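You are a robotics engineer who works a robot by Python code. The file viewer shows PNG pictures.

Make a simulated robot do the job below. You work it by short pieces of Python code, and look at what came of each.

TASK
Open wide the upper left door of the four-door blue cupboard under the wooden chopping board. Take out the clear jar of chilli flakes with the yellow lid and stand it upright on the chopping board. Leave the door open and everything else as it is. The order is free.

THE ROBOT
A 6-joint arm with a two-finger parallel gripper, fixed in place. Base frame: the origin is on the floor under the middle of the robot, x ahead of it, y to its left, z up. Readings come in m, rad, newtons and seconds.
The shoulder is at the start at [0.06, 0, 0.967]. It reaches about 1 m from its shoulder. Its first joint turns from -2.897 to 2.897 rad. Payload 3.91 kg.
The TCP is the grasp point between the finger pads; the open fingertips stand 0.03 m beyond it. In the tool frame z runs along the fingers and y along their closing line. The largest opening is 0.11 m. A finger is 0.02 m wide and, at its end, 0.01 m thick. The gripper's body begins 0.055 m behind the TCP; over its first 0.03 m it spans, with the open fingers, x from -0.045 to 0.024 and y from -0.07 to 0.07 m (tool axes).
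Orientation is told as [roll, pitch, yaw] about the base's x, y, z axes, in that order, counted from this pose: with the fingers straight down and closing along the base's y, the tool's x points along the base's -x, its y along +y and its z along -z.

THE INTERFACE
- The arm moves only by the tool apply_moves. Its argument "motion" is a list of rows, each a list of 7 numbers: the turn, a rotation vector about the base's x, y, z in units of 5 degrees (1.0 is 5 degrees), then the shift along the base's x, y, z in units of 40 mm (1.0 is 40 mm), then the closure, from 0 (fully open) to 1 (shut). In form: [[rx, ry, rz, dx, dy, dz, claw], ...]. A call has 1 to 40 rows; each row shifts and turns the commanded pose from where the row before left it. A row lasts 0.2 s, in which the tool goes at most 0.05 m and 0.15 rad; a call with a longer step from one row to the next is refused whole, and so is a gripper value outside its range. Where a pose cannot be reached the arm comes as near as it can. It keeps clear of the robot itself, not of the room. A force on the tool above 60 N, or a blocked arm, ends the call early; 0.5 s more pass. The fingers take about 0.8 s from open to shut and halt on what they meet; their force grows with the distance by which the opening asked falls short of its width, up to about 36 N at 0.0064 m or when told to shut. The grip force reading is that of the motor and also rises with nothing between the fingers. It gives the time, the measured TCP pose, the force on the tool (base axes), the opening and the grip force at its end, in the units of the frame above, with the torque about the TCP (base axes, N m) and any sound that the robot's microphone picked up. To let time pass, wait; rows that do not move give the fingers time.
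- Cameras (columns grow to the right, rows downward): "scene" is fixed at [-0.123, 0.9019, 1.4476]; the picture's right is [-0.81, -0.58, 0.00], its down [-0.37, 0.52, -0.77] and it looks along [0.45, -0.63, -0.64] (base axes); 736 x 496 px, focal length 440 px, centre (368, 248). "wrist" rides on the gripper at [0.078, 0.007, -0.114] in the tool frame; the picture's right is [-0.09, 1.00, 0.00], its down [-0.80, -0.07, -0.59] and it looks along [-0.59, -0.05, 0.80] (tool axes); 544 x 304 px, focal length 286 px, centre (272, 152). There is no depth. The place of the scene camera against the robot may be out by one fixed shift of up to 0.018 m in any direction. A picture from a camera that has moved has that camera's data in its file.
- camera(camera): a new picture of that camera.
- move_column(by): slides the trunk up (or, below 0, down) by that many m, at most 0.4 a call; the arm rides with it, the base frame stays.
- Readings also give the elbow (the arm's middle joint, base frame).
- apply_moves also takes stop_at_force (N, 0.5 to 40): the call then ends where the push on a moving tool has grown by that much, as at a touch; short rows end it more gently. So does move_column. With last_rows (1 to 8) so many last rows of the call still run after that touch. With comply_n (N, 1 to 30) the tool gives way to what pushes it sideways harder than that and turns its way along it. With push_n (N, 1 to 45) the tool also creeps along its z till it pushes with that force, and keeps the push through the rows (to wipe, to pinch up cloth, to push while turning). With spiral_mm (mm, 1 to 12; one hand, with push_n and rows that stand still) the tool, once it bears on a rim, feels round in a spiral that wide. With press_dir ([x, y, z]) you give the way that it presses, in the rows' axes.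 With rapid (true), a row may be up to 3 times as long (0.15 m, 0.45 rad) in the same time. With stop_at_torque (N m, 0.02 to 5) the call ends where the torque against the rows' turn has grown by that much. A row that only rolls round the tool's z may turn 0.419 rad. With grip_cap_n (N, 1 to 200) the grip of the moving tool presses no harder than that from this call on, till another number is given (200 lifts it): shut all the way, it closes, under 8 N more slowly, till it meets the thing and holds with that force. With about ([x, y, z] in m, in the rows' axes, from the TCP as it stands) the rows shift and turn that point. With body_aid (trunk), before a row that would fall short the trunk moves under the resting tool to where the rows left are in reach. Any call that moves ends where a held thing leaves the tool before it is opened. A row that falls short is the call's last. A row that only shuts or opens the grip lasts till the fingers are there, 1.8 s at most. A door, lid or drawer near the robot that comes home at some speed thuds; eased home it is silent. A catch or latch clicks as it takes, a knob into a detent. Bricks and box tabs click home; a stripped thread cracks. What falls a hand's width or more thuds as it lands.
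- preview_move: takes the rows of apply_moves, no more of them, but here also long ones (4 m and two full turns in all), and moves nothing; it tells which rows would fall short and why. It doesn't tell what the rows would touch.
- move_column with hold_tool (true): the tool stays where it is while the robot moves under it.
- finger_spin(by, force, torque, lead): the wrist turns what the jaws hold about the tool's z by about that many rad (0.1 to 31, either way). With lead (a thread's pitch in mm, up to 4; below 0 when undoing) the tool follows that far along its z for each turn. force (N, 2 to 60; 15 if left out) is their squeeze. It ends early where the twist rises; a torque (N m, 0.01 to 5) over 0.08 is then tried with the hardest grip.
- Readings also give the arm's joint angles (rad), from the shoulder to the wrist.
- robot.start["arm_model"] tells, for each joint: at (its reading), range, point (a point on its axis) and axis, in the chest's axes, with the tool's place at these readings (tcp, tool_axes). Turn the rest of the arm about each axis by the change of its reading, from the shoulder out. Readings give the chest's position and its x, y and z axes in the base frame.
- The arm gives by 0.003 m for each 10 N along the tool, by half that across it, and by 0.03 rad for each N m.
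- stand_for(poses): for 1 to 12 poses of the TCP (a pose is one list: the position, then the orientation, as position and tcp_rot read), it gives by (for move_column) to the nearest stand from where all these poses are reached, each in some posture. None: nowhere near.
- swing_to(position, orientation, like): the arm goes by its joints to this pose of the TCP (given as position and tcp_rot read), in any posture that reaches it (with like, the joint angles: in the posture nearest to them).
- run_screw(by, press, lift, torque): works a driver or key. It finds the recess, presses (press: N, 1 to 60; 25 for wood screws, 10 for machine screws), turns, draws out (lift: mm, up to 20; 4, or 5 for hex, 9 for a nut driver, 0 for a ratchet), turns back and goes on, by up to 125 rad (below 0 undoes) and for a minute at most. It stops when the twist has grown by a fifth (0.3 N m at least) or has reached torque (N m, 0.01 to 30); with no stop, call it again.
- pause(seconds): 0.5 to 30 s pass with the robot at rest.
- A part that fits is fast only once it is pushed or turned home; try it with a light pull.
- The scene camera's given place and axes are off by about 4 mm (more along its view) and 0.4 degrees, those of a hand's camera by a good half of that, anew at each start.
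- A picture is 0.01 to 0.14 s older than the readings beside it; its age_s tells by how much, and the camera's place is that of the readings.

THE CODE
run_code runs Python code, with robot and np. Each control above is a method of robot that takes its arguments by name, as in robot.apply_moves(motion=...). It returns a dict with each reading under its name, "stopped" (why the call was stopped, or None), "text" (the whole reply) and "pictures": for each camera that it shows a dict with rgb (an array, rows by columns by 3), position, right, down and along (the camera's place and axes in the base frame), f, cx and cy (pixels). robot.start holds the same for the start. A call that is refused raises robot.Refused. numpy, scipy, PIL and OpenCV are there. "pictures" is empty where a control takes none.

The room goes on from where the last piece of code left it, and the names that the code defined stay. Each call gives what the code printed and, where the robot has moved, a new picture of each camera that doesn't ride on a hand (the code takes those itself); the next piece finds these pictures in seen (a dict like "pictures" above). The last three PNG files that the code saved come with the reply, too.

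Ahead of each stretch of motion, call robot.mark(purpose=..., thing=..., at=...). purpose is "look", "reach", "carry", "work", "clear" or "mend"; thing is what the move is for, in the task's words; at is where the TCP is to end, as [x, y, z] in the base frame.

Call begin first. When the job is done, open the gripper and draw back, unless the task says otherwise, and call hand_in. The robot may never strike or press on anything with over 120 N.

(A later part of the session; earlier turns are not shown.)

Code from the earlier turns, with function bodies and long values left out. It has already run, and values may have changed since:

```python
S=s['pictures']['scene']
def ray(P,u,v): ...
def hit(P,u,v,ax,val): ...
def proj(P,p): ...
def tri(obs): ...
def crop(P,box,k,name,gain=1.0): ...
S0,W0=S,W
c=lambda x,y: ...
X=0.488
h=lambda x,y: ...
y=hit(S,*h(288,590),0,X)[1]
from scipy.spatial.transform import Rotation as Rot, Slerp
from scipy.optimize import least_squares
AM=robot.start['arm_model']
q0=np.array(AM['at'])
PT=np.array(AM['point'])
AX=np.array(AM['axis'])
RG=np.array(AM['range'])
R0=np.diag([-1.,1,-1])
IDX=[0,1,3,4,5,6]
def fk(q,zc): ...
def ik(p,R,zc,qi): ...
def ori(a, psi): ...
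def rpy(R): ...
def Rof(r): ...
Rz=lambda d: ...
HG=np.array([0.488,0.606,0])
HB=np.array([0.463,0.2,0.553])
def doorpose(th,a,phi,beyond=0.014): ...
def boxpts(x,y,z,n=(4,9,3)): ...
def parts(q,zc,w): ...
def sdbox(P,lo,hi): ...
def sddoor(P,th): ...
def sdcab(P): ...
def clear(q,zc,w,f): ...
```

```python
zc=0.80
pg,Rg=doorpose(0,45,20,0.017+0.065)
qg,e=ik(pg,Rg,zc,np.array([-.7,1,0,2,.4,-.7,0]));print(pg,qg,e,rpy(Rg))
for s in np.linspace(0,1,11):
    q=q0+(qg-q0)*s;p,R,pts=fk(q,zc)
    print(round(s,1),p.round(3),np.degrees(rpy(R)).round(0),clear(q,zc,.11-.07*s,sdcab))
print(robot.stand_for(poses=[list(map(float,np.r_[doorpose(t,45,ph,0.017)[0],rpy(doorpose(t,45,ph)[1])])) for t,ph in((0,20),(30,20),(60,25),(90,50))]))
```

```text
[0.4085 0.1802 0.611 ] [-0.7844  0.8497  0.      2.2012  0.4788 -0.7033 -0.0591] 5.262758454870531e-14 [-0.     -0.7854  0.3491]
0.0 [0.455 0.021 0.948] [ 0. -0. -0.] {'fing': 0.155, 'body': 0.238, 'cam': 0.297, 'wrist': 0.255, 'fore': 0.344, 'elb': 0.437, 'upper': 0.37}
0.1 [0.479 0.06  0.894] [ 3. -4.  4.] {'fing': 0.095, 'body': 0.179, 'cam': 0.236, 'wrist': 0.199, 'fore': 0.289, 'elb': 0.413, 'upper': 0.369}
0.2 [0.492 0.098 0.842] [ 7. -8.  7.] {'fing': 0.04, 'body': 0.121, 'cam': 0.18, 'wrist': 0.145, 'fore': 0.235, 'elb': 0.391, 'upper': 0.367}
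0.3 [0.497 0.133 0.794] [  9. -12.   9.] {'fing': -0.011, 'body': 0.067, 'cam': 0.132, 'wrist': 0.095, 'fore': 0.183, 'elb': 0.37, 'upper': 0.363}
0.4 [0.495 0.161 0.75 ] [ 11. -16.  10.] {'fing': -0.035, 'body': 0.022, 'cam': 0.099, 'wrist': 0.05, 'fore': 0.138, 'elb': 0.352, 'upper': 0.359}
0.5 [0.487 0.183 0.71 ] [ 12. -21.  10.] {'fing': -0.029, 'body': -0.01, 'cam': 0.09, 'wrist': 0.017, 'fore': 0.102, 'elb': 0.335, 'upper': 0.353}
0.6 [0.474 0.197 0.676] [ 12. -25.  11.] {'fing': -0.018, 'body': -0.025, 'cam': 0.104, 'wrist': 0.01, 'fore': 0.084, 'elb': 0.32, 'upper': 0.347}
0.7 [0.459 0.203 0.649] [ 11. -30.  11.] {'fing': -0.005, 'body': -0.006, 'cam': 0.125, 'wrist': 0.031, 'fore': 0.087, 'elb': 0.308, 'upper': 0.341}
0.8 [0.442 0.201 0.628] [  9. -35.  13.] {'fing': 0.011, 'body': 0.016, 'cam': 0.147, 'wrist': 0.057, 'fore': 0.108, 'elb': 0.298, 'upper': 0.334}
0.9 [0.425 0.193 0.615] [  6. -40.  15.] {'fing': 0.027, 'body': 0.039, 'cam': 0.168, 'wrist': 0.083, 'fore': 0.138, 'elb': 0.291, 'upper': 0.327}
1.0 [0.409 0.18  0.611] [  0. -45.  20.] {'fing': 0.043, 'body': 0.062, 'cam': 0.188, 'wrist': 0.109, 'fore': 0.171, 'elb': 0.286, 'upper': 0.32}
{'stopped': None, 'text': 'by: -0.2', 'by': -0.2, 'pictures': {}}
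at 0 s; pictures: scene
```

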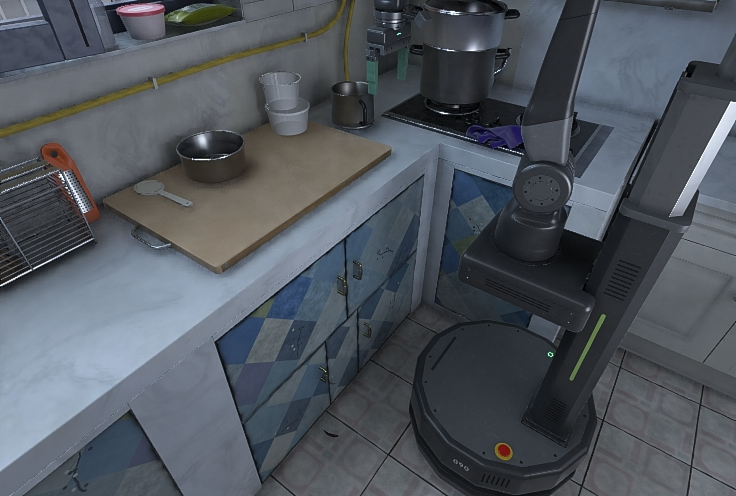

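```python
def rows_from(cur,poses,ws):
    p,R=cur;rows=[]
    for (p2,R2),w in zip(poses,ws):
        rv=Rot.from_matrix(R2@R.T).as_rotvec()
        rows.append([float(x) for x in np.r_[rv/np.radians(5),(p2-p)/0.04,np.clip(1-w/0.11,0,1)]]);p,R=p2,R2
    return rows
def cur(r): return np.array(r['position']),Rof(r)
def stepmax(rows):
    a=np.array(rows);return np.linalg.norm(a[:,:3],axis=1).max()*np.radians(5),np.linalg.norm(a[:,3:6],axis=1).max()*.04
ss=lambda s:s*s*(3-2*s)
def ease(n,k=0.6):
    s=np.arange(1,n+1)/n;return (1-k)*s+k*ss(s)
def bez(P,s):
    P=[np.array(p,float) for p in P]
    while len(P)>1:P=[a+(b-a)*s for a,b in zip(P,P[1:])]
    return P[0]
zc=0.768
def approach(p0):
    out=[]
    for s in ease(14):
        p=bez([p0,[.39,.11,.83],[.385,.15,.70],pg],s)
        az=np.degrees(np.arctan2(p[1],p[0]-.06))
        psi=min(az*min(1,s/.25),20)
        out.append((p,ori(45*s,psi)))
    return out
q=q0;PS=approach(np.array([.4558,.0208,.913]))
for (p,R),w in zip(PS,np.linspace(.105,.045,14)):
    q,e=ik(p,R,zc,q);print(p.round(3),np.degrees(rpy(R)).round(0),q.round(2),round(e,4),clear(q,zc,w,sdcab))
```

```text
[0.449 0.031 0.904] [ 0. -2.  1.] [-0.25  0.18  0.    1.51 -0.01  1.42  0.24] 0.0 {'fing': 0.112, 'body': 0.195, 'cam': 0.258, 'wrist': 0.212, 'fore': 0.301, 'elb': 0.416, 'upper': 0.368}
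[0.439 0.044 0.889] [-0. -4.  2.] [-0.3   0.15  0.    1.58 -0.02  1.34  0.26] 0.0 {'fing': 0.101, 'body': 0.183, 'cam': 0.249, 'wrist': 0.201, 'fore': 0.29, 'elb': 0.423, 'upper': 0.369}
[0.429 0.059 0.871] [ 0. -7.  6.] [-0.35  0.12  0.    1.67 -0.03  1.23  0.26] 0.0 {'fing': 0.087, 'body': 0.167, 'cam': 0.238, 'wrist': 0.187, 'fore': 0.275, 'elb': 0.43, 'upper': 0.369}
[0.419 0.076 0.848] [  0. -10.  11.] [-0.41  0.1   0.    1.77 -0.04  1.09  0.23] 0.0 {'fing': 0.07, 'body': 0.147, 'cam': 0.226, 'wrist': 0.171, 'fore': 0.259, 'elb': 0.436, 'upper': 0.369}
[0.41  0.092 0.822] [  0. -14.  15.] [-0.47  0.09  0.    1.87 -0.06  0.94  0.24] 0.0 {'fing': 0.057, 'body': 0.126, 'cam': 0.213, 'wrist': 0.154, 'fore': 0.241, 'elb': 0.439, 'upper': 0.369}
[0.403 0.108 0.794] [ -0. -18.  17.] [-0.53  0.1   0.    1.97 -0.1   0.75  0.28] 0.0 {'fing': 0.051, 'body': 0.103, 'cam': 0.202, 'wrist': 0.137, 'fore': 0.222, 'elb': 0.438, 'upper': 0.369}
[0.399 0.123 0.764] [  0. -22.  20.] [-0.58  0.14  0.    2.07 -0.17  0.55  0.35] 0.0 {'fing': 0.053, 'body': 0.082, 'cam': 0.193, 'wrist': 0.122, 'fore': 0.204, 'elb': 0.432, 'upper': 0.369}
[0.396 0.136 0.734] [  0. -27.  20.] [-0.62  0.21  0.    2.19 -0.39  0.32  0.62] 0.0 {'fing': 0.055, 'body': 0.066, 'cam': 0.189, 'wrist': 0.112, 'fore': 0.19, 'elb': 0.421, 'upper': 0.368}
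[0.396 0.147 0.705] [  0. -31.  20.] [-0.29  0.29  0.    2.31 -2.25 -0.03  2.2 ] 0.0053 {'fing': 0.055, 'body': 0.059, 'cam': 0.19, 'wrist': 0.106, 'fore': 0.179, 'elb': 0.396, 'upper': 0.363}
[0.397 0.157 0.679] [  0. -35.  20.] [-0.3   0.38  0.    2.26 -2.86  0.09  2.82] 0.0187 {'fing': 0.055, 'body': 0.064, 'cam': 0.195, 'wrist': 0.107, 'fore': 0.175, 'elb': 0.368, 'upper': 0.356}
[0.4   0.165 0.655] [  0. -38.  20.] [-0.36  0.49  0.    2.29 -2.86  0.28  2.88] 0.0257 {'fing': 0.053, 'body': 0.067, 'cam': 0.196, 'wrist': 0.11, 'fore': 0.173, 'elb': 0.342, 'upper': 0.344}
[0.403 0.172 0.636] [ -0. -41.  20.] [-0.4   0.58  0.    2.3  -2.86  0.44  2.93] 0.0306 {'fing': 0.051, 'body': 0.07, 'cam': 0.197, 'wrist': 0.113, 'fore': 0.174, 'elb': 0.316, 'upper': 0.33}
[0.406 0.177 0.621] [  0. -43.  20.] [-0.43  0.66  0.    2.3  -2.86  0.57  2.97] 0.0338 {'fing': 0.049, 'body': 0.071, 'cam': 0.196, 'wrist': 0.115, 'fore': 0.176, 'elb': 0.294, 'upper': 0.316}
[0.409 0.18  0.611] [ -0. -45.  20.] [-0.45  0.72  0.    2.3  -2.86  0.66  2.99] 0.0356 {'fing': 0.047, 'body': 0.071, 'cam': 0.195, 'wrist': 0.115, 'fore': 0.178, 'elb': 0.278, 'upper': 0.305}
at 0 s; pictures: none, as the robot has not moved
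```

```python
def ikpos(p,qw,zc,qi):
    def f(x):
        q=np.array([x[0],x[1],0,x[2],*qw]);return fk(q,zc)[0]-p
    r=least_squares(f,np.array(qi)[[0,1,3]]);x=r.x
    return np.array([x[0],x[1],0,x[2],*qw])
pg,Rg=doorpose(0,45,22,0.017+0.065)
qg,e=ik(pg,Rg,zc,np.array([-.7,1,0,2,.4,-.7,0]));print(qg)
def approach(p0,n=15):
    out=[];q=q0;Q=[]
    for s in ease(n):
        p=bez([p0,[.39,.11,.83],[.385,.15,.70],pg],s)
        j5=q0[5]+(qg[5]-q0[5])*s
        j4=qg[4]*np.clip((j5+.12)/(qg[5]+.12),0,1)
        j46=q0[6]+(qg[4]+qg[6]-q0[6])*s
        q=ikpos(p,[j4,j5,j46-j4],zc,q);Q.append(q);out.append((p,fk(q,zc)[1]))
    return out,Q
PS,Q=approach(np.array([.4558,.0208,.913]));ws=np.interp(np.arange(15),[0,8],[.1,.045])
for (p,R),q,w in zip(PS,Q,ws): print(p.round(3),np.degrees(rpy(R)).round(0),q.round(2),min(clear(q,zc,w,sdcab).values()))
rows=rows_from((np.array([.4558,.0208,.913]),Rof(robot.start)),PS,ws);print(stepmax(rows))
print(robot.preview_move(motion=rows))
```

```text
[-0.7576  0.7193  0.      2.2147  0.4779 -0.5953 -0.1345]
[0.449 0.03  0.904] [ 0. -2.  1.] [-0.24  0.18  0.    1.51  0.    1.42  0.22] 0.112
[0.441 0.042 0.892] [ 1. -5.  3.] [-0.28  0.14  0.    1.59  0.    1.32  0.23] 0.101
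[0.431 0.056 0.875] [ 2. -9.  5.] [-0.32  0.1   0.    1.68  0.    1.19  0.24] 0.088
[0.422 0.071 0.855] [  3. -14.   7.] [-0.37  0.07  0.    1.78  0.    1.05  0.24] 0.074
[0.413 0.087 0.831] [  5. -18.   9.] [-0.42  0.06  0.    1.88  0.    0.89  0.25] 0.061
[0.406 0.102 0.806] [  6. -22.  10.] [-0.47  0.06  0.    1.97  0.    0.72  0.26] 0.055
[0.401 0.116 0.778] [  8. -25.  12.] [-0.51  0.09  0.    2.06  0.    0.54  0.28] 0.057
[0.397 0.129 0.75 ] [  9. -28.  13.] [-0.55  0.15  0.    2.13  0.    0.36  0.29] 0.059
[0.396 0.14  0.723] [ 10. -30.  13.] [-0.57  0.23  0.    2.18  0.    0.18  0.3 ] 0.059
[0.396 0.15  0.696] [ 11. -32.  13.] [-0.6   0.32  0.    2.22  0.    0.01  0.31] 0.057
[0.398 0.158 0.672] [ 13. -34.  13.] [-0.62  0.42  0.    2.25  0.03 -0.15  0.28] 0.056
[0.401 0.165 0.651] [ 11. -37.  14.] [-0.65  0.51  0.    2.25  0.18 -0.3   0.15] 0.052
[0.404 0.171 0.634] [  8. -41.  16.] [-0.69  0.6   0.    2.24  0.3  -0.42  0.03] 0.048
[0.407 0.175 0.62 ] [  4. -43.  19.] [-0.73  0.67  0.    2.23  0.41 -0.52 -0.07] 0.043
[0.409 0.178 0.611] [ -0. -45.  22.] [-0.76  0.72  0.    2.21  0.48 -0.6  -0.13] 0.04
(np.float64(0.0861756563628225), np.float64(0.03126555445745913))
{'stopped': None, 'text': 'every row is in reach', 'every row is in reach': '', 'pictures': {}}
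at 0 s; pictures: scene
```

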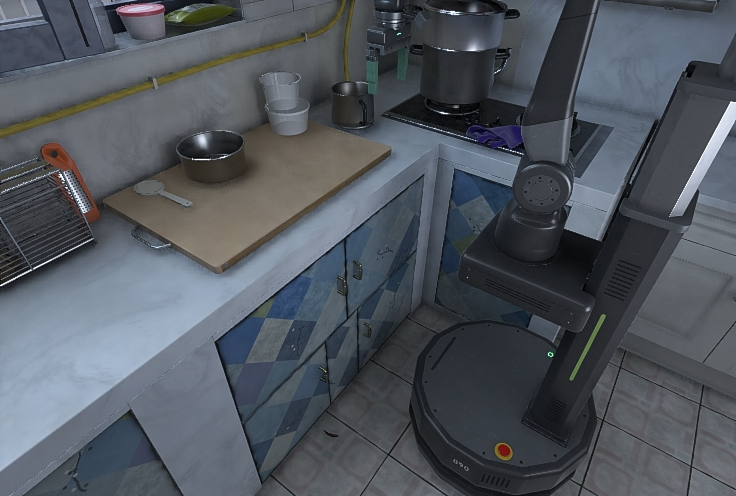

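```python
L=lambda v:[float(x) for x in v]
robot.mark(purpose='reach',thing='handle of the upper left cupboard door',at=L(doorpose(0,45,22,0.017)[0]))
r=robot.move_column(by=-0.2);print(r['text'])
zc=r['chest position'][2]
PS,Q=approach(np.array(r['position']))
rows=rows_from(cur(r),PS,ws)
pv=robot.preview_move(motion=rows);print(pv['text'])
if 'every row' in pv['text']:
    r=robot.apply_moves(motion=rows);print(r['text'])
    W1=robot.camera(camera='wrist')['pictures']['wrist'];crop(W1,(0,0,544,304),2.5,'w.png',1.2)
```

```text
clock: 3.0
position: [0.4572, 0.0202, 0.9147]
tcp_rot: [0.0, -0.001, -0.001]
ft_force: [0.9, -0.5, 1.1]
torque: [-0.02, 0.02, -0.01]
gripper_width: 0.1099
finger_force: 0.0
joint angles: [-0.216, 0.199, 0.0, 1.45, 0.0, 1.492, 0.216]
elbow: [0.0989, 0.0084, 1.1985]
trunk travel left (down, up): [-0.182, 0.358]
chest position: [0.0008, 0.0003, 0.7667]
chest axes: [[1.0, 0.0, -0.0005], [0.0, 1.0, -0.0001], [0.0005, 0.0001, 1.0]]
every row is in reach
clock: 6.7
position: [0.4093, 0.1796, 0.6107]
tcp_rot: [0.003, -0.783, 0.384]
ft_force: [0.2, -0.1, 0.1]
torque: [0.0, -0.02, 0.0]
gripper_width: 0.045
finger_force: 0.0
joint angles: [-0.761, 0.714, 0.0, 2.215, 0.48, -0.59, -0.134]
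elbow: [0.2348, 0.169, 1.1244]
joints allow a turn about the tool's z of: [3.142, -2.793]
trunk travel left (down, up): [-0.182, 0.358]
chest position: [0.0008, 0.0008, 0.7666]
chest axes: [[1.0, 0.0, -0.0005], [0.0, 1.0, -0.0008], [0.0005, 0.0008, 1.0]]
at 7 s; pictures: scene, w.png
```

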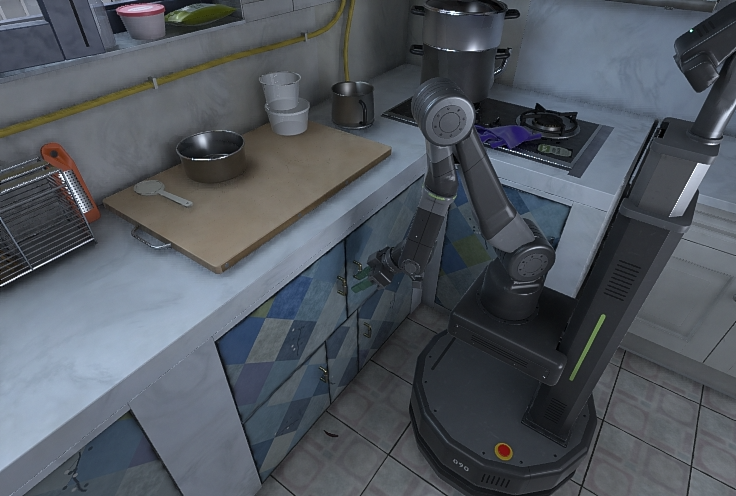

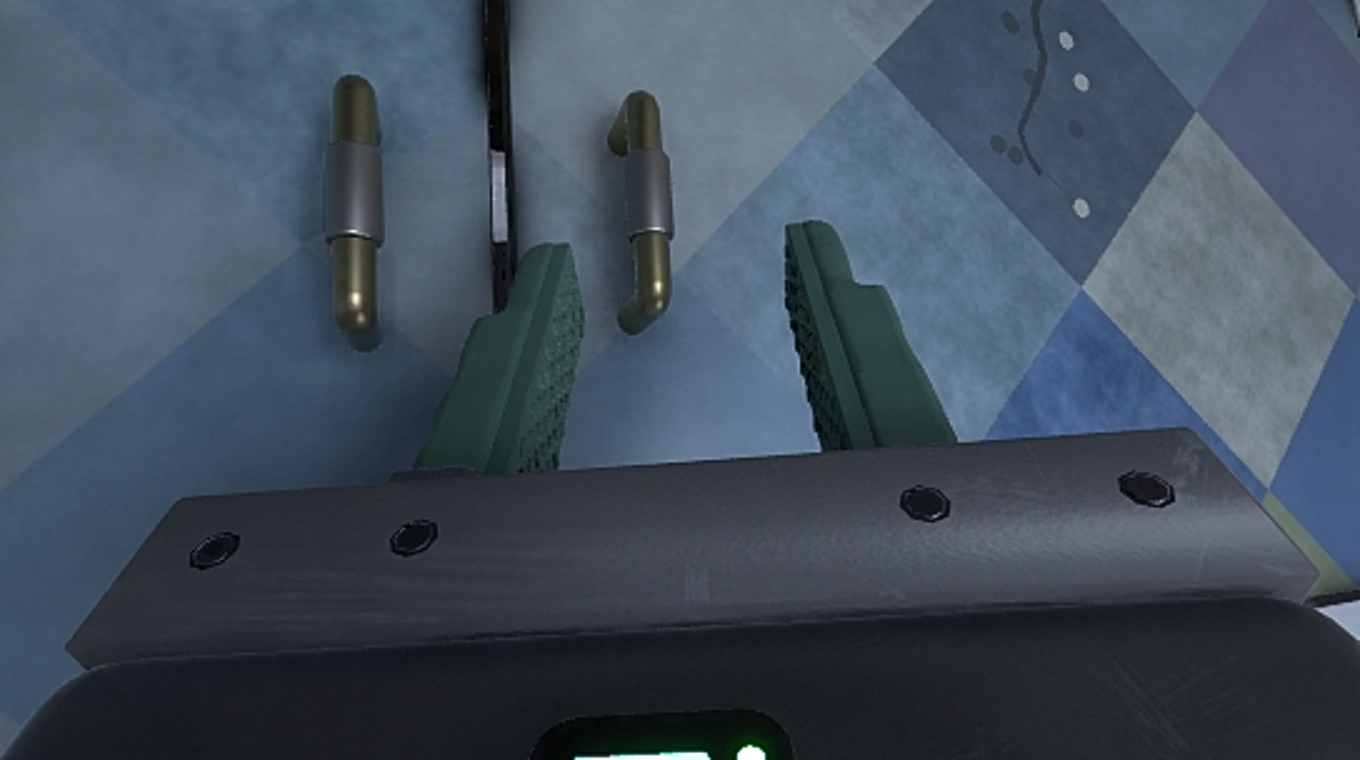

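```python
S1=seen['scene']
w=lambda x,y:(x/2.5,y/2.5)
prs={'Ltopcorner':(h(396,650),w(654,303)),'Lbotcorner':(h(398,872),w(641,107)),'Ltopfoot':(h(288,595),w(631,320)),'Lbotfoot':(h(288,822),w(621,141)),
'Rtopcorner':(h(648,400),w(354,312)),'Rbotcorner':(h(645,618),w(352,94)),'Rtopfoot':(h(542,342),w(363,335)),
'd1':(c(374,680),w(1083,288)),'d2':(c(263,673),w(1267,490)),'d3':(c(301,846),w(1197,111)),'dot':(c(373,720),w(1081,208)),'dot2':(c(370,785),w(1081,82)),'d4':(c(531,530),w(672,272))}
for k,(a,b) in prs.items(): print(k,tri([(S0,*a),(W1,*b)]))
p,R=cur(r)
for sy in(1,-1):
    t=p+R@np.array([0,sy*.0275,.03]);print(t,proj(S1,t),[proj(W1,p+R@np.array([sx*.01,sy*.0225,.03]))*2.5 for sx in(1,-1)])
crop(S1,(330,230,430,310),12,'g.png',1.8)
```

```text
Ltopcorner (array([0.4652, 0.1958, 0.5795]), [array([ 0.0328, -1.6336]), array([ 4.0554, -5.1941])])
Lbotcorner (array([0.4687, 0.1953, 0.5188]), [array([-0.2197, -1.1065]), array([ 2.384 , -3.8952])])
Ltopfoot (array([0.49  , 0.1954, 0.5785]), [array([ 0.0888, -1.493 ]), array([ 3.4028, -4.2636])])
Lbotfoot (array([0.4943, 0.1955, 0.5168]), [array([-0.1504, -1.0582]), array([ 2.1011, -3.2504])])
Rtopcorner (array([0.464 , 0.1191, 0.5843]), [array([ 0.5013, -1.5346]), array([ 5.8654, -5.4543])])
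Rbotcorner (array([0.4687, 0.1169, 0.5241]), [array([ 0.0758, -1.3728]), array([ 3.8775, -5.0034])])
Rtopfoot (array([0.4891, 0.1186, 0.5847]), [array([ 0.4652, -1.356 ]), array([ 4.6556, -4.3315])])
d1 (array([0.4913, 0.384 , 0.5637]), [array([-0.2331, -0.6935]), array([ 1.3901, -1.5325])])
d2 (array([0.4901, 0.4683, 0.6495]), [array([-0.2447, -0.9764]), array([ 1.8572, -1.6381])])
d3 (array([0.4907, 0.4684, 0.4772]), [array([-0.2808, -0.4766]), array([ 1.0435, -1.1355])])
dot (array([0.4917, 0.3902, 0.5289]), [array([-0.2771, -0.6671]), array([ 1.3612, -1.5716])])
dot2 (array([0.4923, 0.4016, 0.4706]), [array([-0.2655, -0.4805]), array([ 1.0091, -1.2784])])
d4 (array([0.4983, 0.2111, 0.5615]), [array([-0.03  , -0.6413]), array([ 1.3087, -1.7685])])
[0.4185 0.2131 0.5895] [354.0977 286.6125] [array([777.6765, 238.488 ]), array([778.3048, 316.3625])]
[0.4392 0.1621 0.5894] [359.0432 273.5306] [array([574.7894, 254.7831]), array([589.4614, 330.4242])]
at 7 s; pictures: g.png
```

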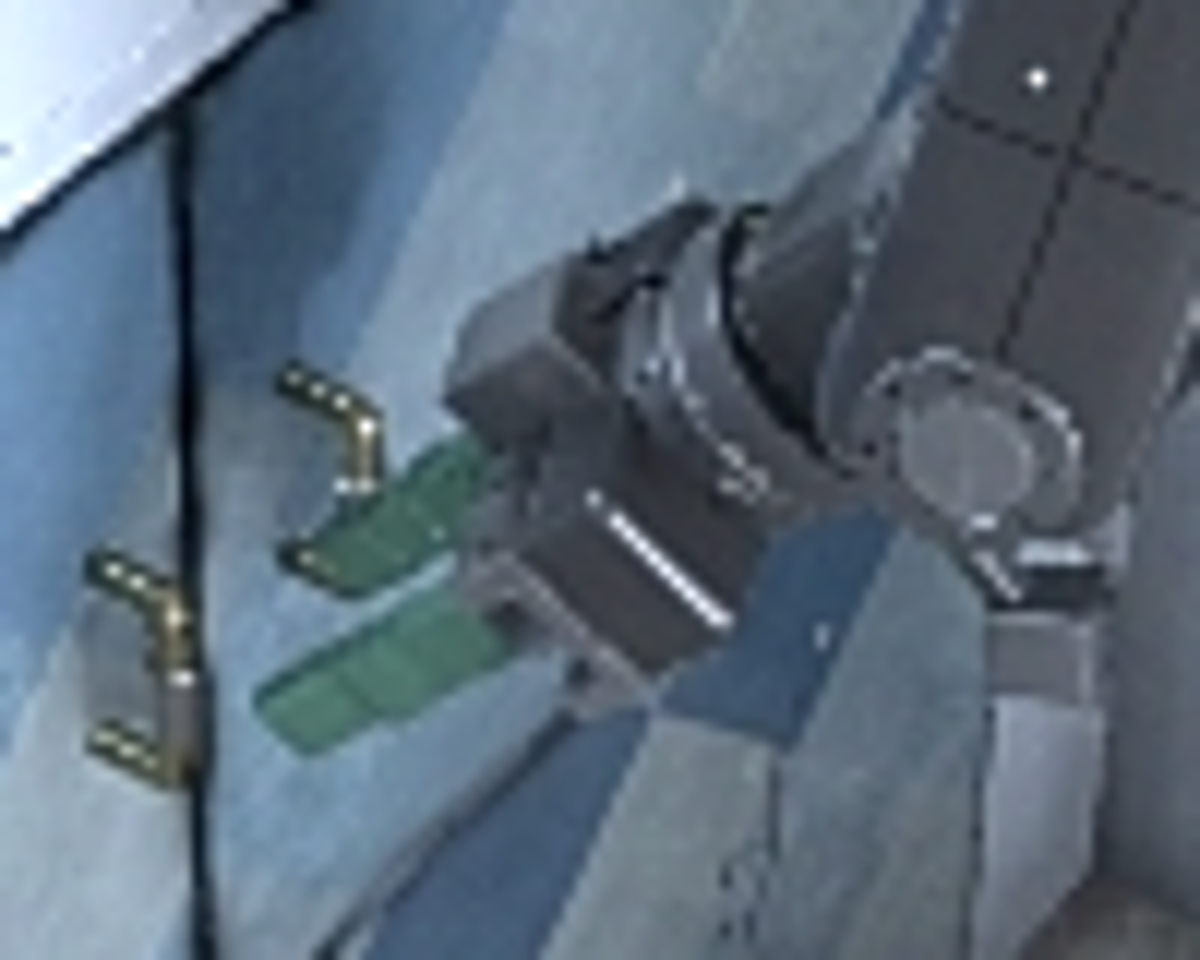

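```python
r1=r
def adjS(P,x):
    Rr=Rot.from_rotvec(x[3:6]).as_matrix();Q=dict(P);Q['position']=np.array(P['position'])+x[:3]
    for k in('right','down','along'):Q[k]=Rr@np.array(P[k])
    return Q
def adjW(P,x):
    B=np.stack([P['right'],P['down'],P['along']],1);Rr=Rot.from_rotvec(B@x[3:6]).as_matrix();Q=dict(P);Q['position']=np.array(P['position'])+B@x[:3]
    for k in('right','down','along'):Q[k]=Rr@np.array(P[k])
    return Q
feat={k:[('S',a),('W1',b)] for k,(a,b) in prs.items() if k!='d4'}
feat.update(tr=[('S',c(896,98)),('W0',(102,37))],tm=[('S',c(580,352)),('W0',(352,11))],cc=[('S',(439.5,143.5)),('W0',(23,56))],n1=[('S',c(590,132)),('W0',(290,86.5))],n2=[('S',c(398,261)),('W0',(416.5,74))],
 tl=[('S',c(63,767))],bl=[('S',c(175,1098))],bm=[('S',c(591,673))],br=[('S',c(865,405))],f1=[('S',c(247,1345))],f2=[('S',c(885,610))])
keys=list(feat);ondoor=['Ltopfoot','Lbotfoot','Rtopfoot','d1','d2','d3','dot','dot2','tr','tm','tl','bl','bm','br','f1','f2','cc']
p0_,R0_=cur(robot.start);p1_,R1_=cur(r1)
known=[('S',p0_+R0_@[0,.065,.03],(371.9,94.4)),('S',p0_+R0_@[0,-.056,.03],(400.8,80.2)),('S',p1_+R1_@[0,.0325,.03],(353.5,291.1)),('S',p1_+R1_@[.01,-.0235,.03],(330+350/12,230+598/12)),
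('W1',p1_+R1_@[.01,.024,.03],w(786,224)),('W1',p1_+R1_@[.01,-.024,.03],w(569,243)),('W1',p1_+R1_@[-.01,-.024,.03],w(584,320)),
('W0',p0_+R0_@[.01,.0565,.03],(753/2,169/2)),('W0',p0_+R0_@[-.01,.0565,.03],(744/2,231/2)),('W0',p0_+R0_@[.01,-.0565,.03],(339/2,205/2)),('W0',p0_+R0_@[-.01,-.0565,.03],(358/2,264/2))]
def res(x):
    C=dict(S=adjS(S0,x[:6]),W0=adjW(W0,x[6:12]),W1=adjW(W1,x[6:12]));X=dict(zip(keys,x[14:].reshape(-1,3)));o=[]
    for k in keys:
        for cn,uv in feat[k]:o+=list((proj(C[cn],X[k])-uv)/(0.6 if cn=='S' else 1))
    for cn,P,uv in known:o+=list((proj(C[cn],P)-uv)/(0.6 if cn=='S' else 1.5))
    for k in ondoor:o.append((X[k][0]-x[12]-x[13]*(X[k][1]-.2))/(.004 if k in('f1','f2','cc') else .001))
    o+=list((X['Ltopcorner']-X['Lbotcorner'])[:2]/.0005)+list((X['Rtopcorner']-X['Rbotcorner'])[:2]/.0005)
    o+=[X['f1'][2]/.004,X['f2'][2]/.006,(X['tl'][2]-X['tr'][2])/.002,(X['tl'][2]-X['tm'][2])/.002,(X['tl'][1]-X['bl'][1])/.002]
    return np.r_[o,x[:3]/.01,x[3:6]/.006,x[6:9]/.0025,x[9:12]/.004]
xi=np.r_[np.zeros(12),.49,0,np.concatenate([hit(S0,*feat[k][0][1],0,.57 if k in('n1','n2') else .49) for k in keys])]
sol=least_squares(res,xi,loss='soft_l1');x=sol.x;print(sol.cost,x[:14])
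XS,XW=x[:6],x[6:12];F=dict(zip(keys,x[14:].reshape(-1,3)))
for k in keys:print(k,F[k])
C=dict(S=adjS(S0,XS),W0=adjW(W0,XW),W1=adjW(W1,XW))
for cn,P,uv in known:print(cn,proj(C[cn],P)-uv)
xb=F['Ltopcorner'][0]
print('sleeve',hit(C['W1'],*w(647,152),0,xb),hit(C['W1'],*w(651,235),0,xb),np.linalg.norm(F['Ltopcorner']-C['W1']['position'])*np.array([46,34])/2.5/286)
print('gap',hit(C['W1'],*w(510,100),0,x[12]),hit(C['W1'],*w(485,100),0,x[12]),'hinge edge',hit(C['W1'],*w(1357,20),0,x[12]),'top',hit(C['W1'],*w(1330,597),0,x[12]))
```

```text
12.537857507277323 [ 0.0115 -0.0032 -0.006  -0.0111  0.0054 -0.0003 -0.0004  0.0015  0.0021 -0.0022  0.0022  0.0017  0.4893 -0.0016]
Ltopcorner [0.4647 0.1924 0.5855]
Lbotcorner [0.4647 0.1923 0.5274]
Ltopfoot [0.4892 0.1924 0.5842]
Lbotfoot [0.4896 0.1925 0.5253]
Rtopcorner [0.465  0.1165 0.5894]
Rbotcorner [0.465  0.1163 0.5328]
Rtopfoot [0.4894 0.1165 0.5896]
d1 [0.4891 0.3777 0.5689]
d2 [0.489  0.4617 0.6529]
d3 [0.4885 0.4604 0.4843]
dot [0.4891 0.3834 0.5352]
dot2 [0.489  0.3943 0.4786]
tr [ 0.4902 -0.2813  0.7001]
tm [0.4891 0.1542 0.7003]
cc [ 0.4904 -0.3712  0.7779]
n1 [0.5705 0.0397 0.7916]
n2 [0.569  0.2399 0.7916]
tl [0.4889 0.5963 0.7003]
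bl [0.4885 0.5947 0.365 ]
bm [0.4894 0.1522 0.373 ]
br [ 0.4901 -0.2794  0.3653]
f1 [0.4906 0.5977 0.0008]
f2 [ 0.4897 -0.3793 -0.0005]
S [-0.1357  0.3444]
S [-0.3091  0.3105]
S [-0.7808  0.0978]
S [1.1145 0.0923]
W1 [0.0193 1.4249]
W1 [-0.9287  1.0406]
W1 [-0.7491  1.0857]
W0 [ 0.2995 -0.968 ]
W0 [0.2971 0.8656]
W0 [-0.2773 -1.6494]
W0 [ 0.3619 -0.6081]
sleeve [0.4647 0.1931 0.5412] [0.4647 0.1928 0.566 ] [0.0128 0.0094]
gap [0.4893 0.1579 0.5155] [0.4893 0.1504 0.5164] hinge edge [0.4893 0.597  0.4163] top [0.4893 0.4879 0.6991]
at 7 s; pictures: none, as the robot has not moved
```

```python
HG=np.array([0.492,0.597,0]); HB=np.array([0.4647,0.1925,0.555]); BEY=0.019
def line(a,b,n,k=0.6):
    sl=Slerp([0,1],Rot.from_matrix([a[1],b[1]]))
    return [(a[0]+(b[0]-a[0])*s,sl(min(s,1)).as_matrix()) for s in ease(n,k)]
def wpic(name='w.png',gain=1.2,k=2.5):
    P=adjW(robot.camera(camera='wrist')['pictures']['wrist'],XW);crop(P,(0,0,544,304),k,name,gain);return P
g=doorpose(0,45,18,BEY)
robot.mark(purpose='reach',thing='handle of the upper left cupboard door',at=L(g[0]))
rows=rows_from(cur(r),line(cur(r),g,6),[.028]*6)
r=robot.apply_moves(motion=rows);print(r['text'])
W2=wpic('w2.png')
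if r['stopped'] is None and np.linalg.norm(r['ft_force'])<5:
    r=robot.apply_moves(motion=[[0,0,0,0,0,0,1]]);print(r['text'])
    W3=wpic()
```

```text
clock: 8.9
position: [0.45, 0.1884, 0.5677]
tcp_rot: [-0.004, -0.786, 0.317]
ft_force: [1.2, -0.2, -0.2]
torque: [0.02, -0.01, -0.02]
gripper_width: 0.0279
finger_force: 0.0
joint angles: [-0.716, 0.869, 0.0, 2.084, 0.501, -0.616, -0.131]
elbow: [0.2855, 0.1929, 1.0836]
joints allow a turn about the tool's z of: [3.142, -2.793]
trunk travel left (down, up): [-0.182, 0.358]
chest position: [0.0011, 0.0004, 0.7662]
chest axes: [[1.0, 0.0, -0.0007], [0.0, 1.0, -0.001], [0.0007, 0.001, 1.0]]
clock: 9.6
position: [0.4495, 0.1881, 0.5682]
tcp_rot: [-0.004, -0.786, 0.315]
ft_force: [-0.4, -1.1, -0.2]
mean force: [0.0, -0.65, -0.24]
torque: [0.01, -0.01, -0.03]
gripper_width: 0.0097
finger_force: 36.0
joint angles: [-0.716, 0.867, 0.0, 2.086, 0.503, -0.616, -0.131]
elbow: [0.2855, 0.1929, 1.0836]
joints allow a turn about the tool's z of: [3.142, -2.793]
trunk travel left (down, up): [-0.182, 0.358]
chest position: [0.0011, 0.0004, 0.7662]
chest axes: [[1.0, -0.0001, -0.0007], [0.0001, 1.0, -0.0009], [0.0007, 0.0009, 1.0]]
at 10 s; pictures: scene, w2.png, w.png
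```

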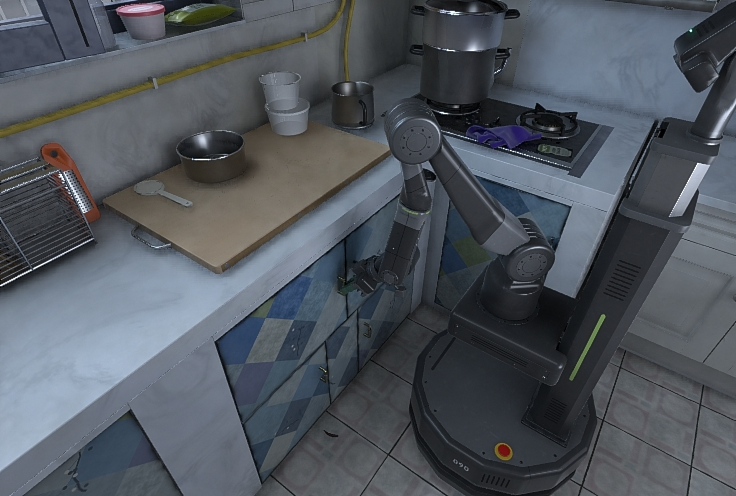

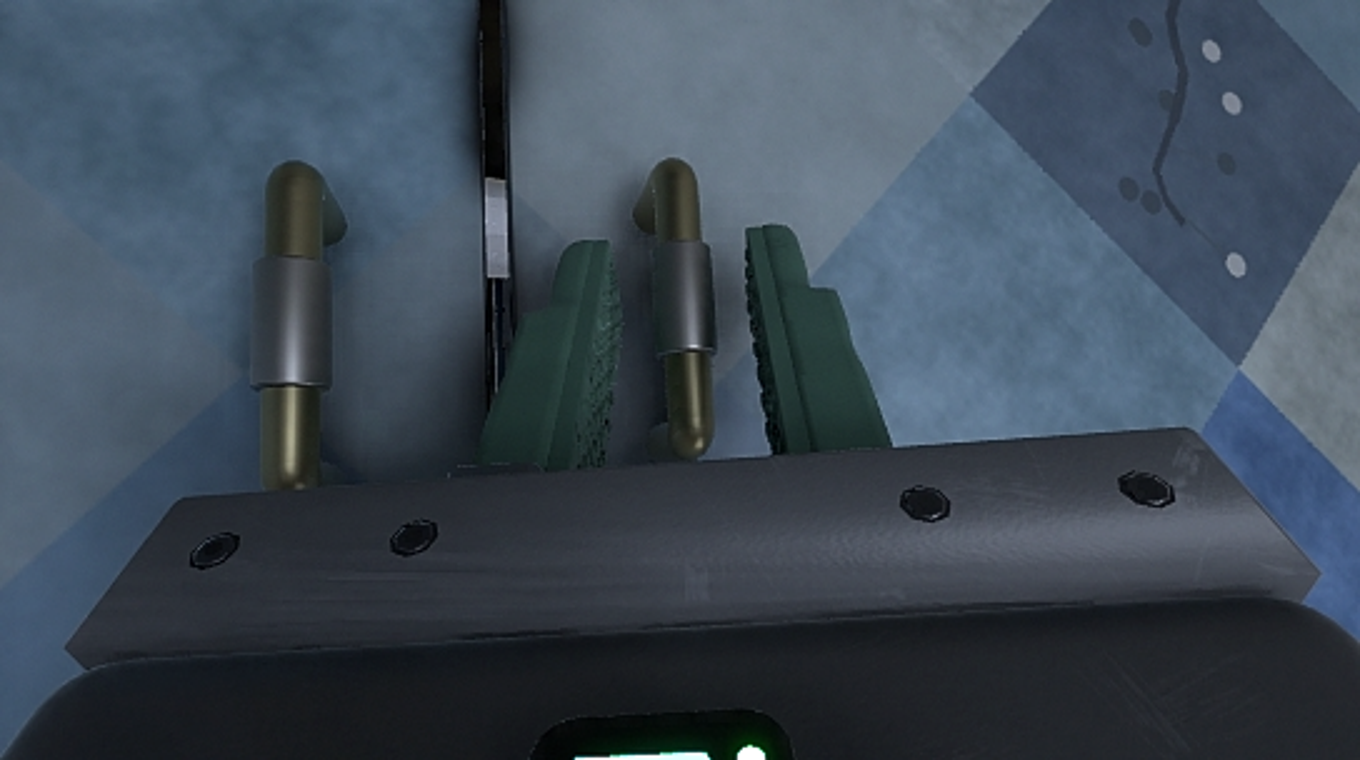

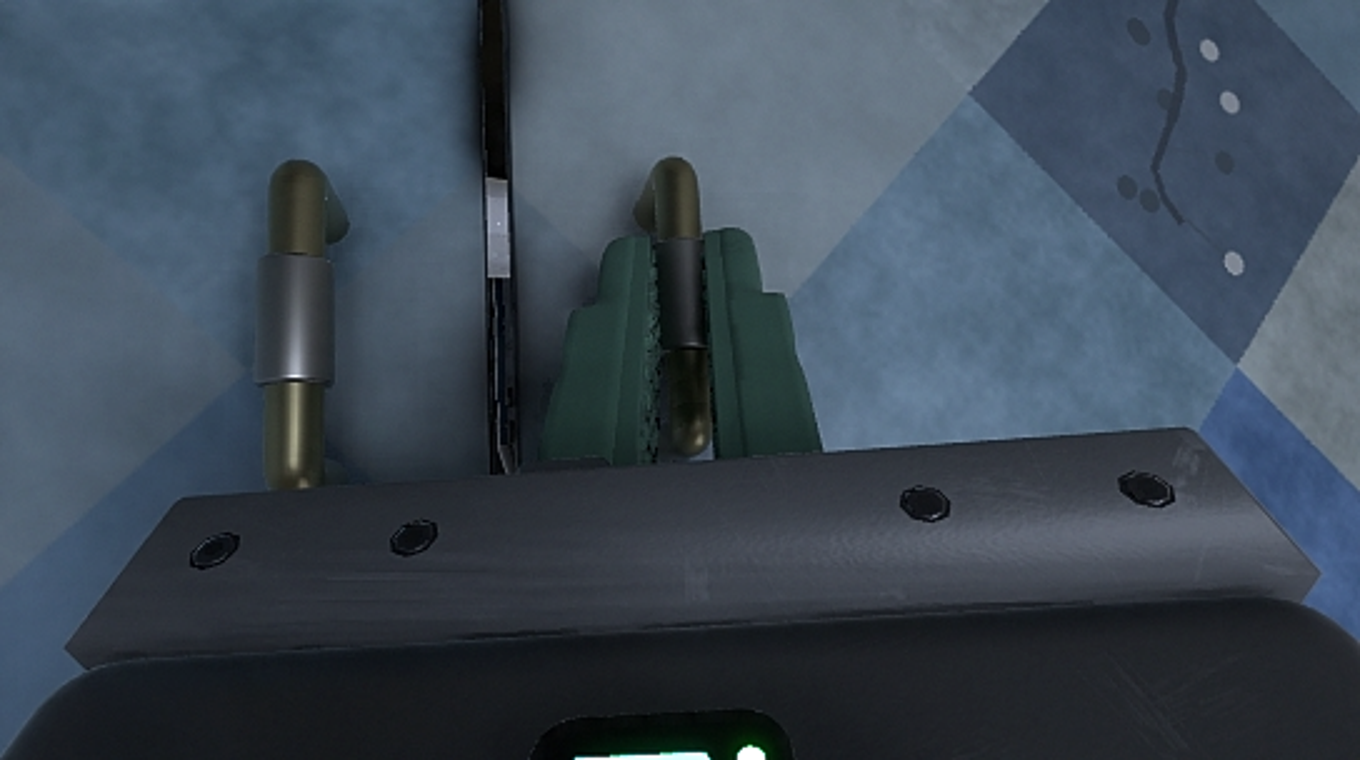

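```python
G0=cur(r)
def arc(th,sw=0,G=None,hg=None):
    G=G or G0;hg=HG if hg is None else hg
    b=hg+Rz(-th)@(HB-hg);Rr=Rz(-th+sw)
    return b+Rr@(G[0]-HB),Rr@G[1]
ths=45*ease(16,0.8)
PS=[arc(t) for t in ths]
rows=rows_from(cur(r),PS,[0]*len(PS));print(stepmax(rows))
pv=robot.preview_move(motion=rows);print(pv['text'])
if 'every row' in pv['text']:
    robot.mark(purpose='work',thing='upper left cupboard door',at=L(arc(90,30)[0]))
    r=robot.apply_moves(motion=rows,comply_n=6);print(r['text']);print(PS[-1][0],rpy(PS[-1][1]))
    W4=wpic()
```

```text
(np.float64(0.06841554313969955), np.float64(0.028120331989424766))
every row is in reach
clock: 13.3
position: [0.1746, 0.3363, 0.5689]
tcp_rot: [0.0, -0.791, -0.472]
ft_force: [5.2, 4.1, 2.3]
torque: [-0.1, -0.2, 0.0]
gripper_width: 0.0097
finger_force: 36.0
joint angles: [-1.504, 0.897, 0.0, 1.719, 2.306, -1.084, -0.548]
elbow: [0.0777, 0.3023, 1.0721]
joints allow a turn about the tool's z of: [3.491, -2.443]
trunk travel left (down, up): [-0.182, 0.358]
chest position: [-0.0011, -0.0001, 0.7667]
chest axes: [[1.0, 0.0, 0.0002], [0.0, 1.0, -0.0019], [-0.0002, 0.0019, 1.0]]
[0.1728 0.3379 0.5682] [-0.004  -0.786  -0.4704]
at 13 s; pictures: scene, w.png
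```

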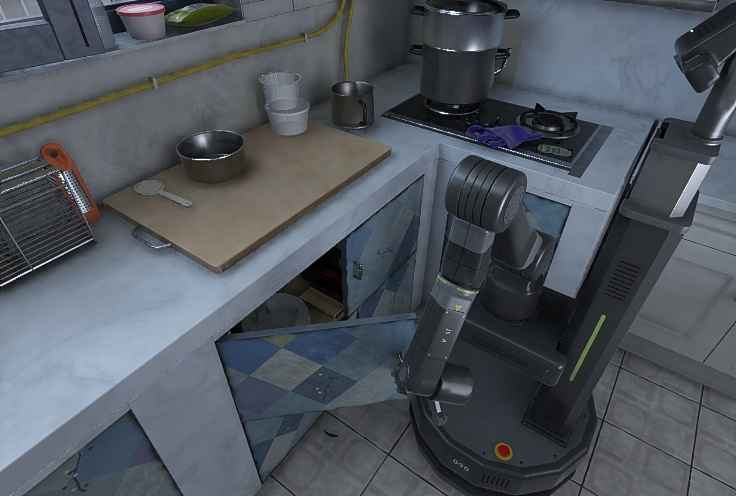

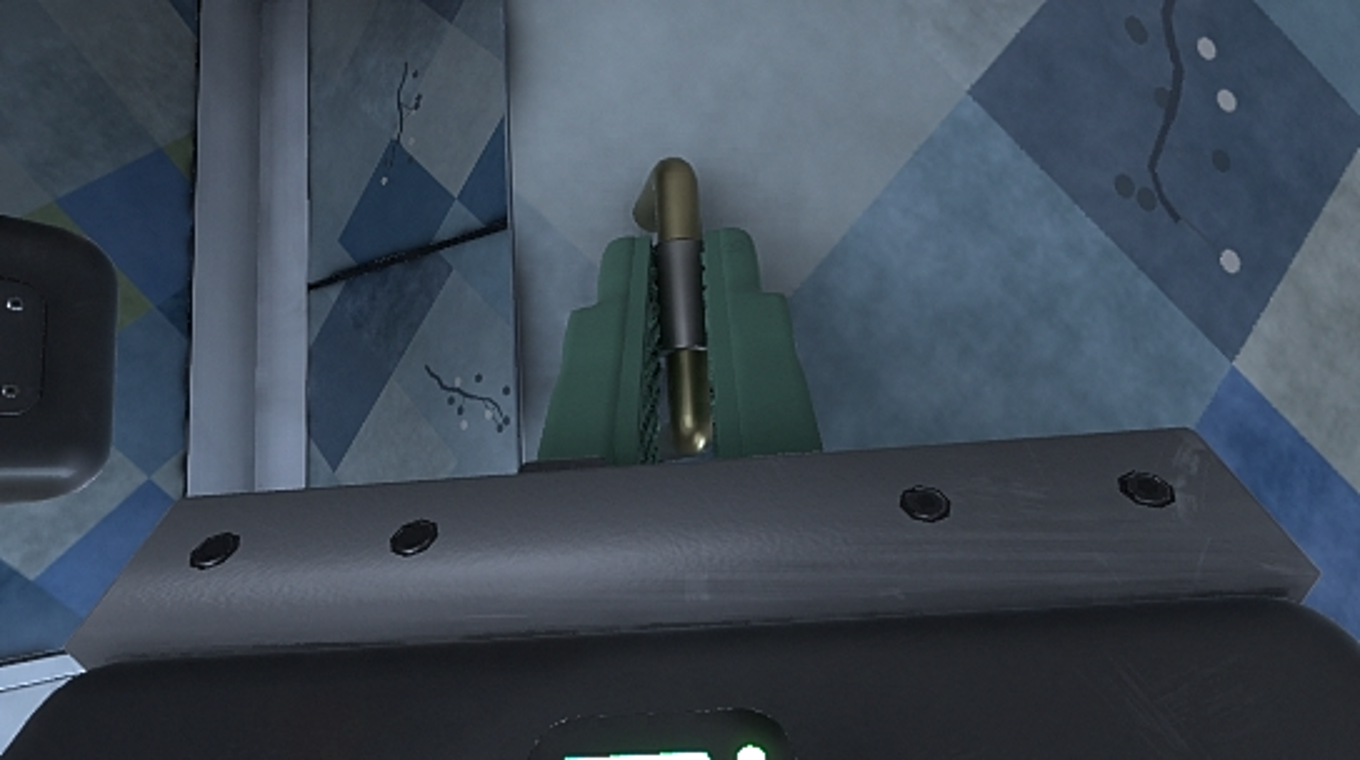

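```python
S2=adjS(seen['scene'],XS);crop(S2,(200,220,500,450),5,'g.png',2.0)
zc=r['chest position'][2]
b=cur(r)[0]+cur(r)[1]@G0[1].T@(HB-G0[0]);print(b,np.linalg.norm((b-HG)[:2]),np.linalg.norm((HB-HG)[:2]))
def sddoor(P,th):
    Lc=(P-HG)@Rz(-th);return sdbox(Lc,[-.003,-.44,.368],[.016,0,.70])
print(fk(np.array(r['joint angles']),zc)[0],r['position'])
for SW in (32,42,52):
  q=np.array(r['joint angles'])
  for th in (55,70,80,90,93,95,97):
    p,R=arc(th,np.interp(th,[45,95],[0,SW]));q,e=ik(p,R,zc,q)
    print(SW,th,q.round(2),round(e,4),clear(q,zc,.012,lambda P:sddoor(P,th)))
```

```text
[0.1885 0.3287 0.5558] 0.4050667958315308 0.4054202017660195
[0.173  0.3366 0.5697] [0.1746, 0.3363, 0.5689]
32 55 [-1.58  0.96  0.    1.53  2.44 -1.23 -0.59] 0.0 {'fing': 0.007, 'body': 0.03, 'cam': 0.146, 'wrist': 0.067, 'fore': 0.115, 'elb': 0.184, 'upper': 0.222}
32 70 [-1.63  1.1   0.    1.16  2.56 -1.47 -0.65] 0.0 {'fing': 0.005, 'body': 0.023, 'cam': 0.139, 'wrist': 0.06, 'fore': 0.089, 'elb': 0.142, 'upper': 0.238}
32 80 [-1.63  1.22  0.    0.85  2.6  -1.65 -0.7 ] 0.0 {'fing': 0.005, 'body': 0.019, 'cam': 0.135, 'wrist': 0.056, 'fore': 0.066, 'elb': 0.109, 'upper': 0.227}
32 90 [-1.62  1.4   0.    0.45  2.6  -1.87 -0.78] 0.0 {'fing': 0.004, 'body': 0.014, 'cam': 0.13, 'wrist': 0.051, 'fore': 0.037, 'elb': 0.072, 'upper': 0.194}
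32 93 [-1.61  1.47  0.    0.29  2.59 -1.96 -0.82] 0.0 {'fing': 0.004, 'body': 0.012, 'cam': 0.128, 'wrist': 0.05, 'fore': 0.026, 'elb': 0.06, 'upper': 0.183}
32 95 [-1.6   1.51  0.    0.18  2.58 -2.01 -0.85] 0.0027 {'fing': 0.003, 'body': 0.01, 'cam': 0.125, 'wrist': 0.046, 'fore': 0.018, 'elb': 0.056, 'upper': 0.179}
32 97 [-1.59  1.53  0.    0.14  2.59 -2.01 -0.84] 0.0151 {'fing': -0.004, 'body': 0.001, 'cam': 0.116, 'wrist': 0.035, 'fore': 0.014, 'elb': 0.063, 'upper': 0.187}
42 55 [-1.58  0.96  0.    1.54  2.43 -1.21 -0.6 ] 0.0 {'fing': 0.006, 'body': 0.029, 'cam': 0.144, 'wrist': 0.065, 'fore': 0.115, 'elb': 0.186, 'upper': 0.224}
42 70 [-1.64  1.08  0.    1.19  2.52 -1.43 -0.68] 0.0 {'fing': 0.005, 'body': 0.02, 'cam': 0.136, 'wrist': 0.057, 'fore': 0.09, 'elb': 0.149, 'upper': 0.244}
42 80 [-1.65  1.2   0.    0.91  2.55 -1.58 -0.76] 0.0 {'fing': 0.004, 'body': 0.013, 'cam': 0.129, 'wrist': 0.051, 'fore': 0.071, 'elb': 0.121, 'upper': 0.24}
42 90 [-1.64  1.35  0.    0.55  2.54 -1.76 -0.86] 0.0 {'fing': 0.004, 'body': 0.007, 'cam': 0.123, 'wrist': 0.044, 'fore': 0.049, 'elb': 0.093, 'upper': 0.214}
42 93 [-1.64  1.41  0.    0.42  2.53 -1.83 -0.9 ] 0.0 {'fing': 0.005, 'body': 0.006, 'cam': 0.121, 'wrist': 0.042, 'fore': 0.042, 'elb': 0.084, 'upper': 0.207}
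42 95 [-1.63  1.45  0.    0.31  2.53 -1.87 -0.93] 0.0 {'fing': 0.005, 'body': 0.005, 'cam': 0.12, 'wrist': 0.041, 'fore': 0.036, 'elb': 0.079, 'upper': 0.201}
42 97 [-1.62  1.52  0.    0.16  2.52 -1.96 -0.96] 0.0 {'fing': 0.005, 'body': 0.005, 'cam': 0.12, 'wrist': 0.041, 'fore': 0.026, 'elb': 0.068, 'upper': 0.191}
52 55 [-1.59  0.95  0.    1.55  2.41 -1.2  -0.61] 0.0 {'fing': 0.006, 'body': 0.028, 'cam': 0.143, 'wrist': 0.064, 'fore': 0.114, 'elb': 0.188, 'upper': 0.225}
52 70 [-1.66  1.07  0.    1.23  2.48 -1.38 -0.72] 0.0 {'fing': 0.005, 'body': 0.016, 'cam': 0.132, 'wrist': 0.053, 'fore': 0.091, 'elb': 0.155, 'upper': 0.25}
52 80 [-1.67  1.17  0.    0.97  2.49 -1.51 -0.81] 0.0 {'fing': 0.004, 'body': 0.008, 'cam': 0.124, 'wrist': 0.045, 'fore': 0.075, 'elb': 0.133, 'upper': 0.251}
52 90 [-1.66  1.3   0.    0.65  2.49 -1.64 -0.93] 0.0 {'fing': 0.005, 'body': 0.003, 'cam': 0.116, 'wrist': 0.038, 'fore': 0.059, 'elb': 0.114, 'upper': 0.235}
52 93 [-1.66  1.35  0.    0.54  2.48 -1.69 -0.97] 0.0 {'fing': 0.005, 'body': 0.001, 'cam': 0.114, 'wrist': 0.035, 'fore': 0.055, 'elb': 0.109, 'upper': 0.23}
52 95 [-1.66  1.38  0.    0.46  2.47 -1.72 -1.01] 0.0 {'fing': 0.005, 'body': -0.0, 'cam': 0.113, 'wrist': 0.034, 'fore': 0.051, 'elb': 0.105, 'upper': 0.228}
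52 97 [-1.65  1.44  0.    0.34  2.48 -1.79 -1.03] 0.0 {'fing': 0.005, 'body': -0.0, 'cam': 0.113, 'wrist': 0.034, 'fore': 0.044, 'elb': 0.097, 'upper': 0.219}
at 13 s; pictures: g.png
```

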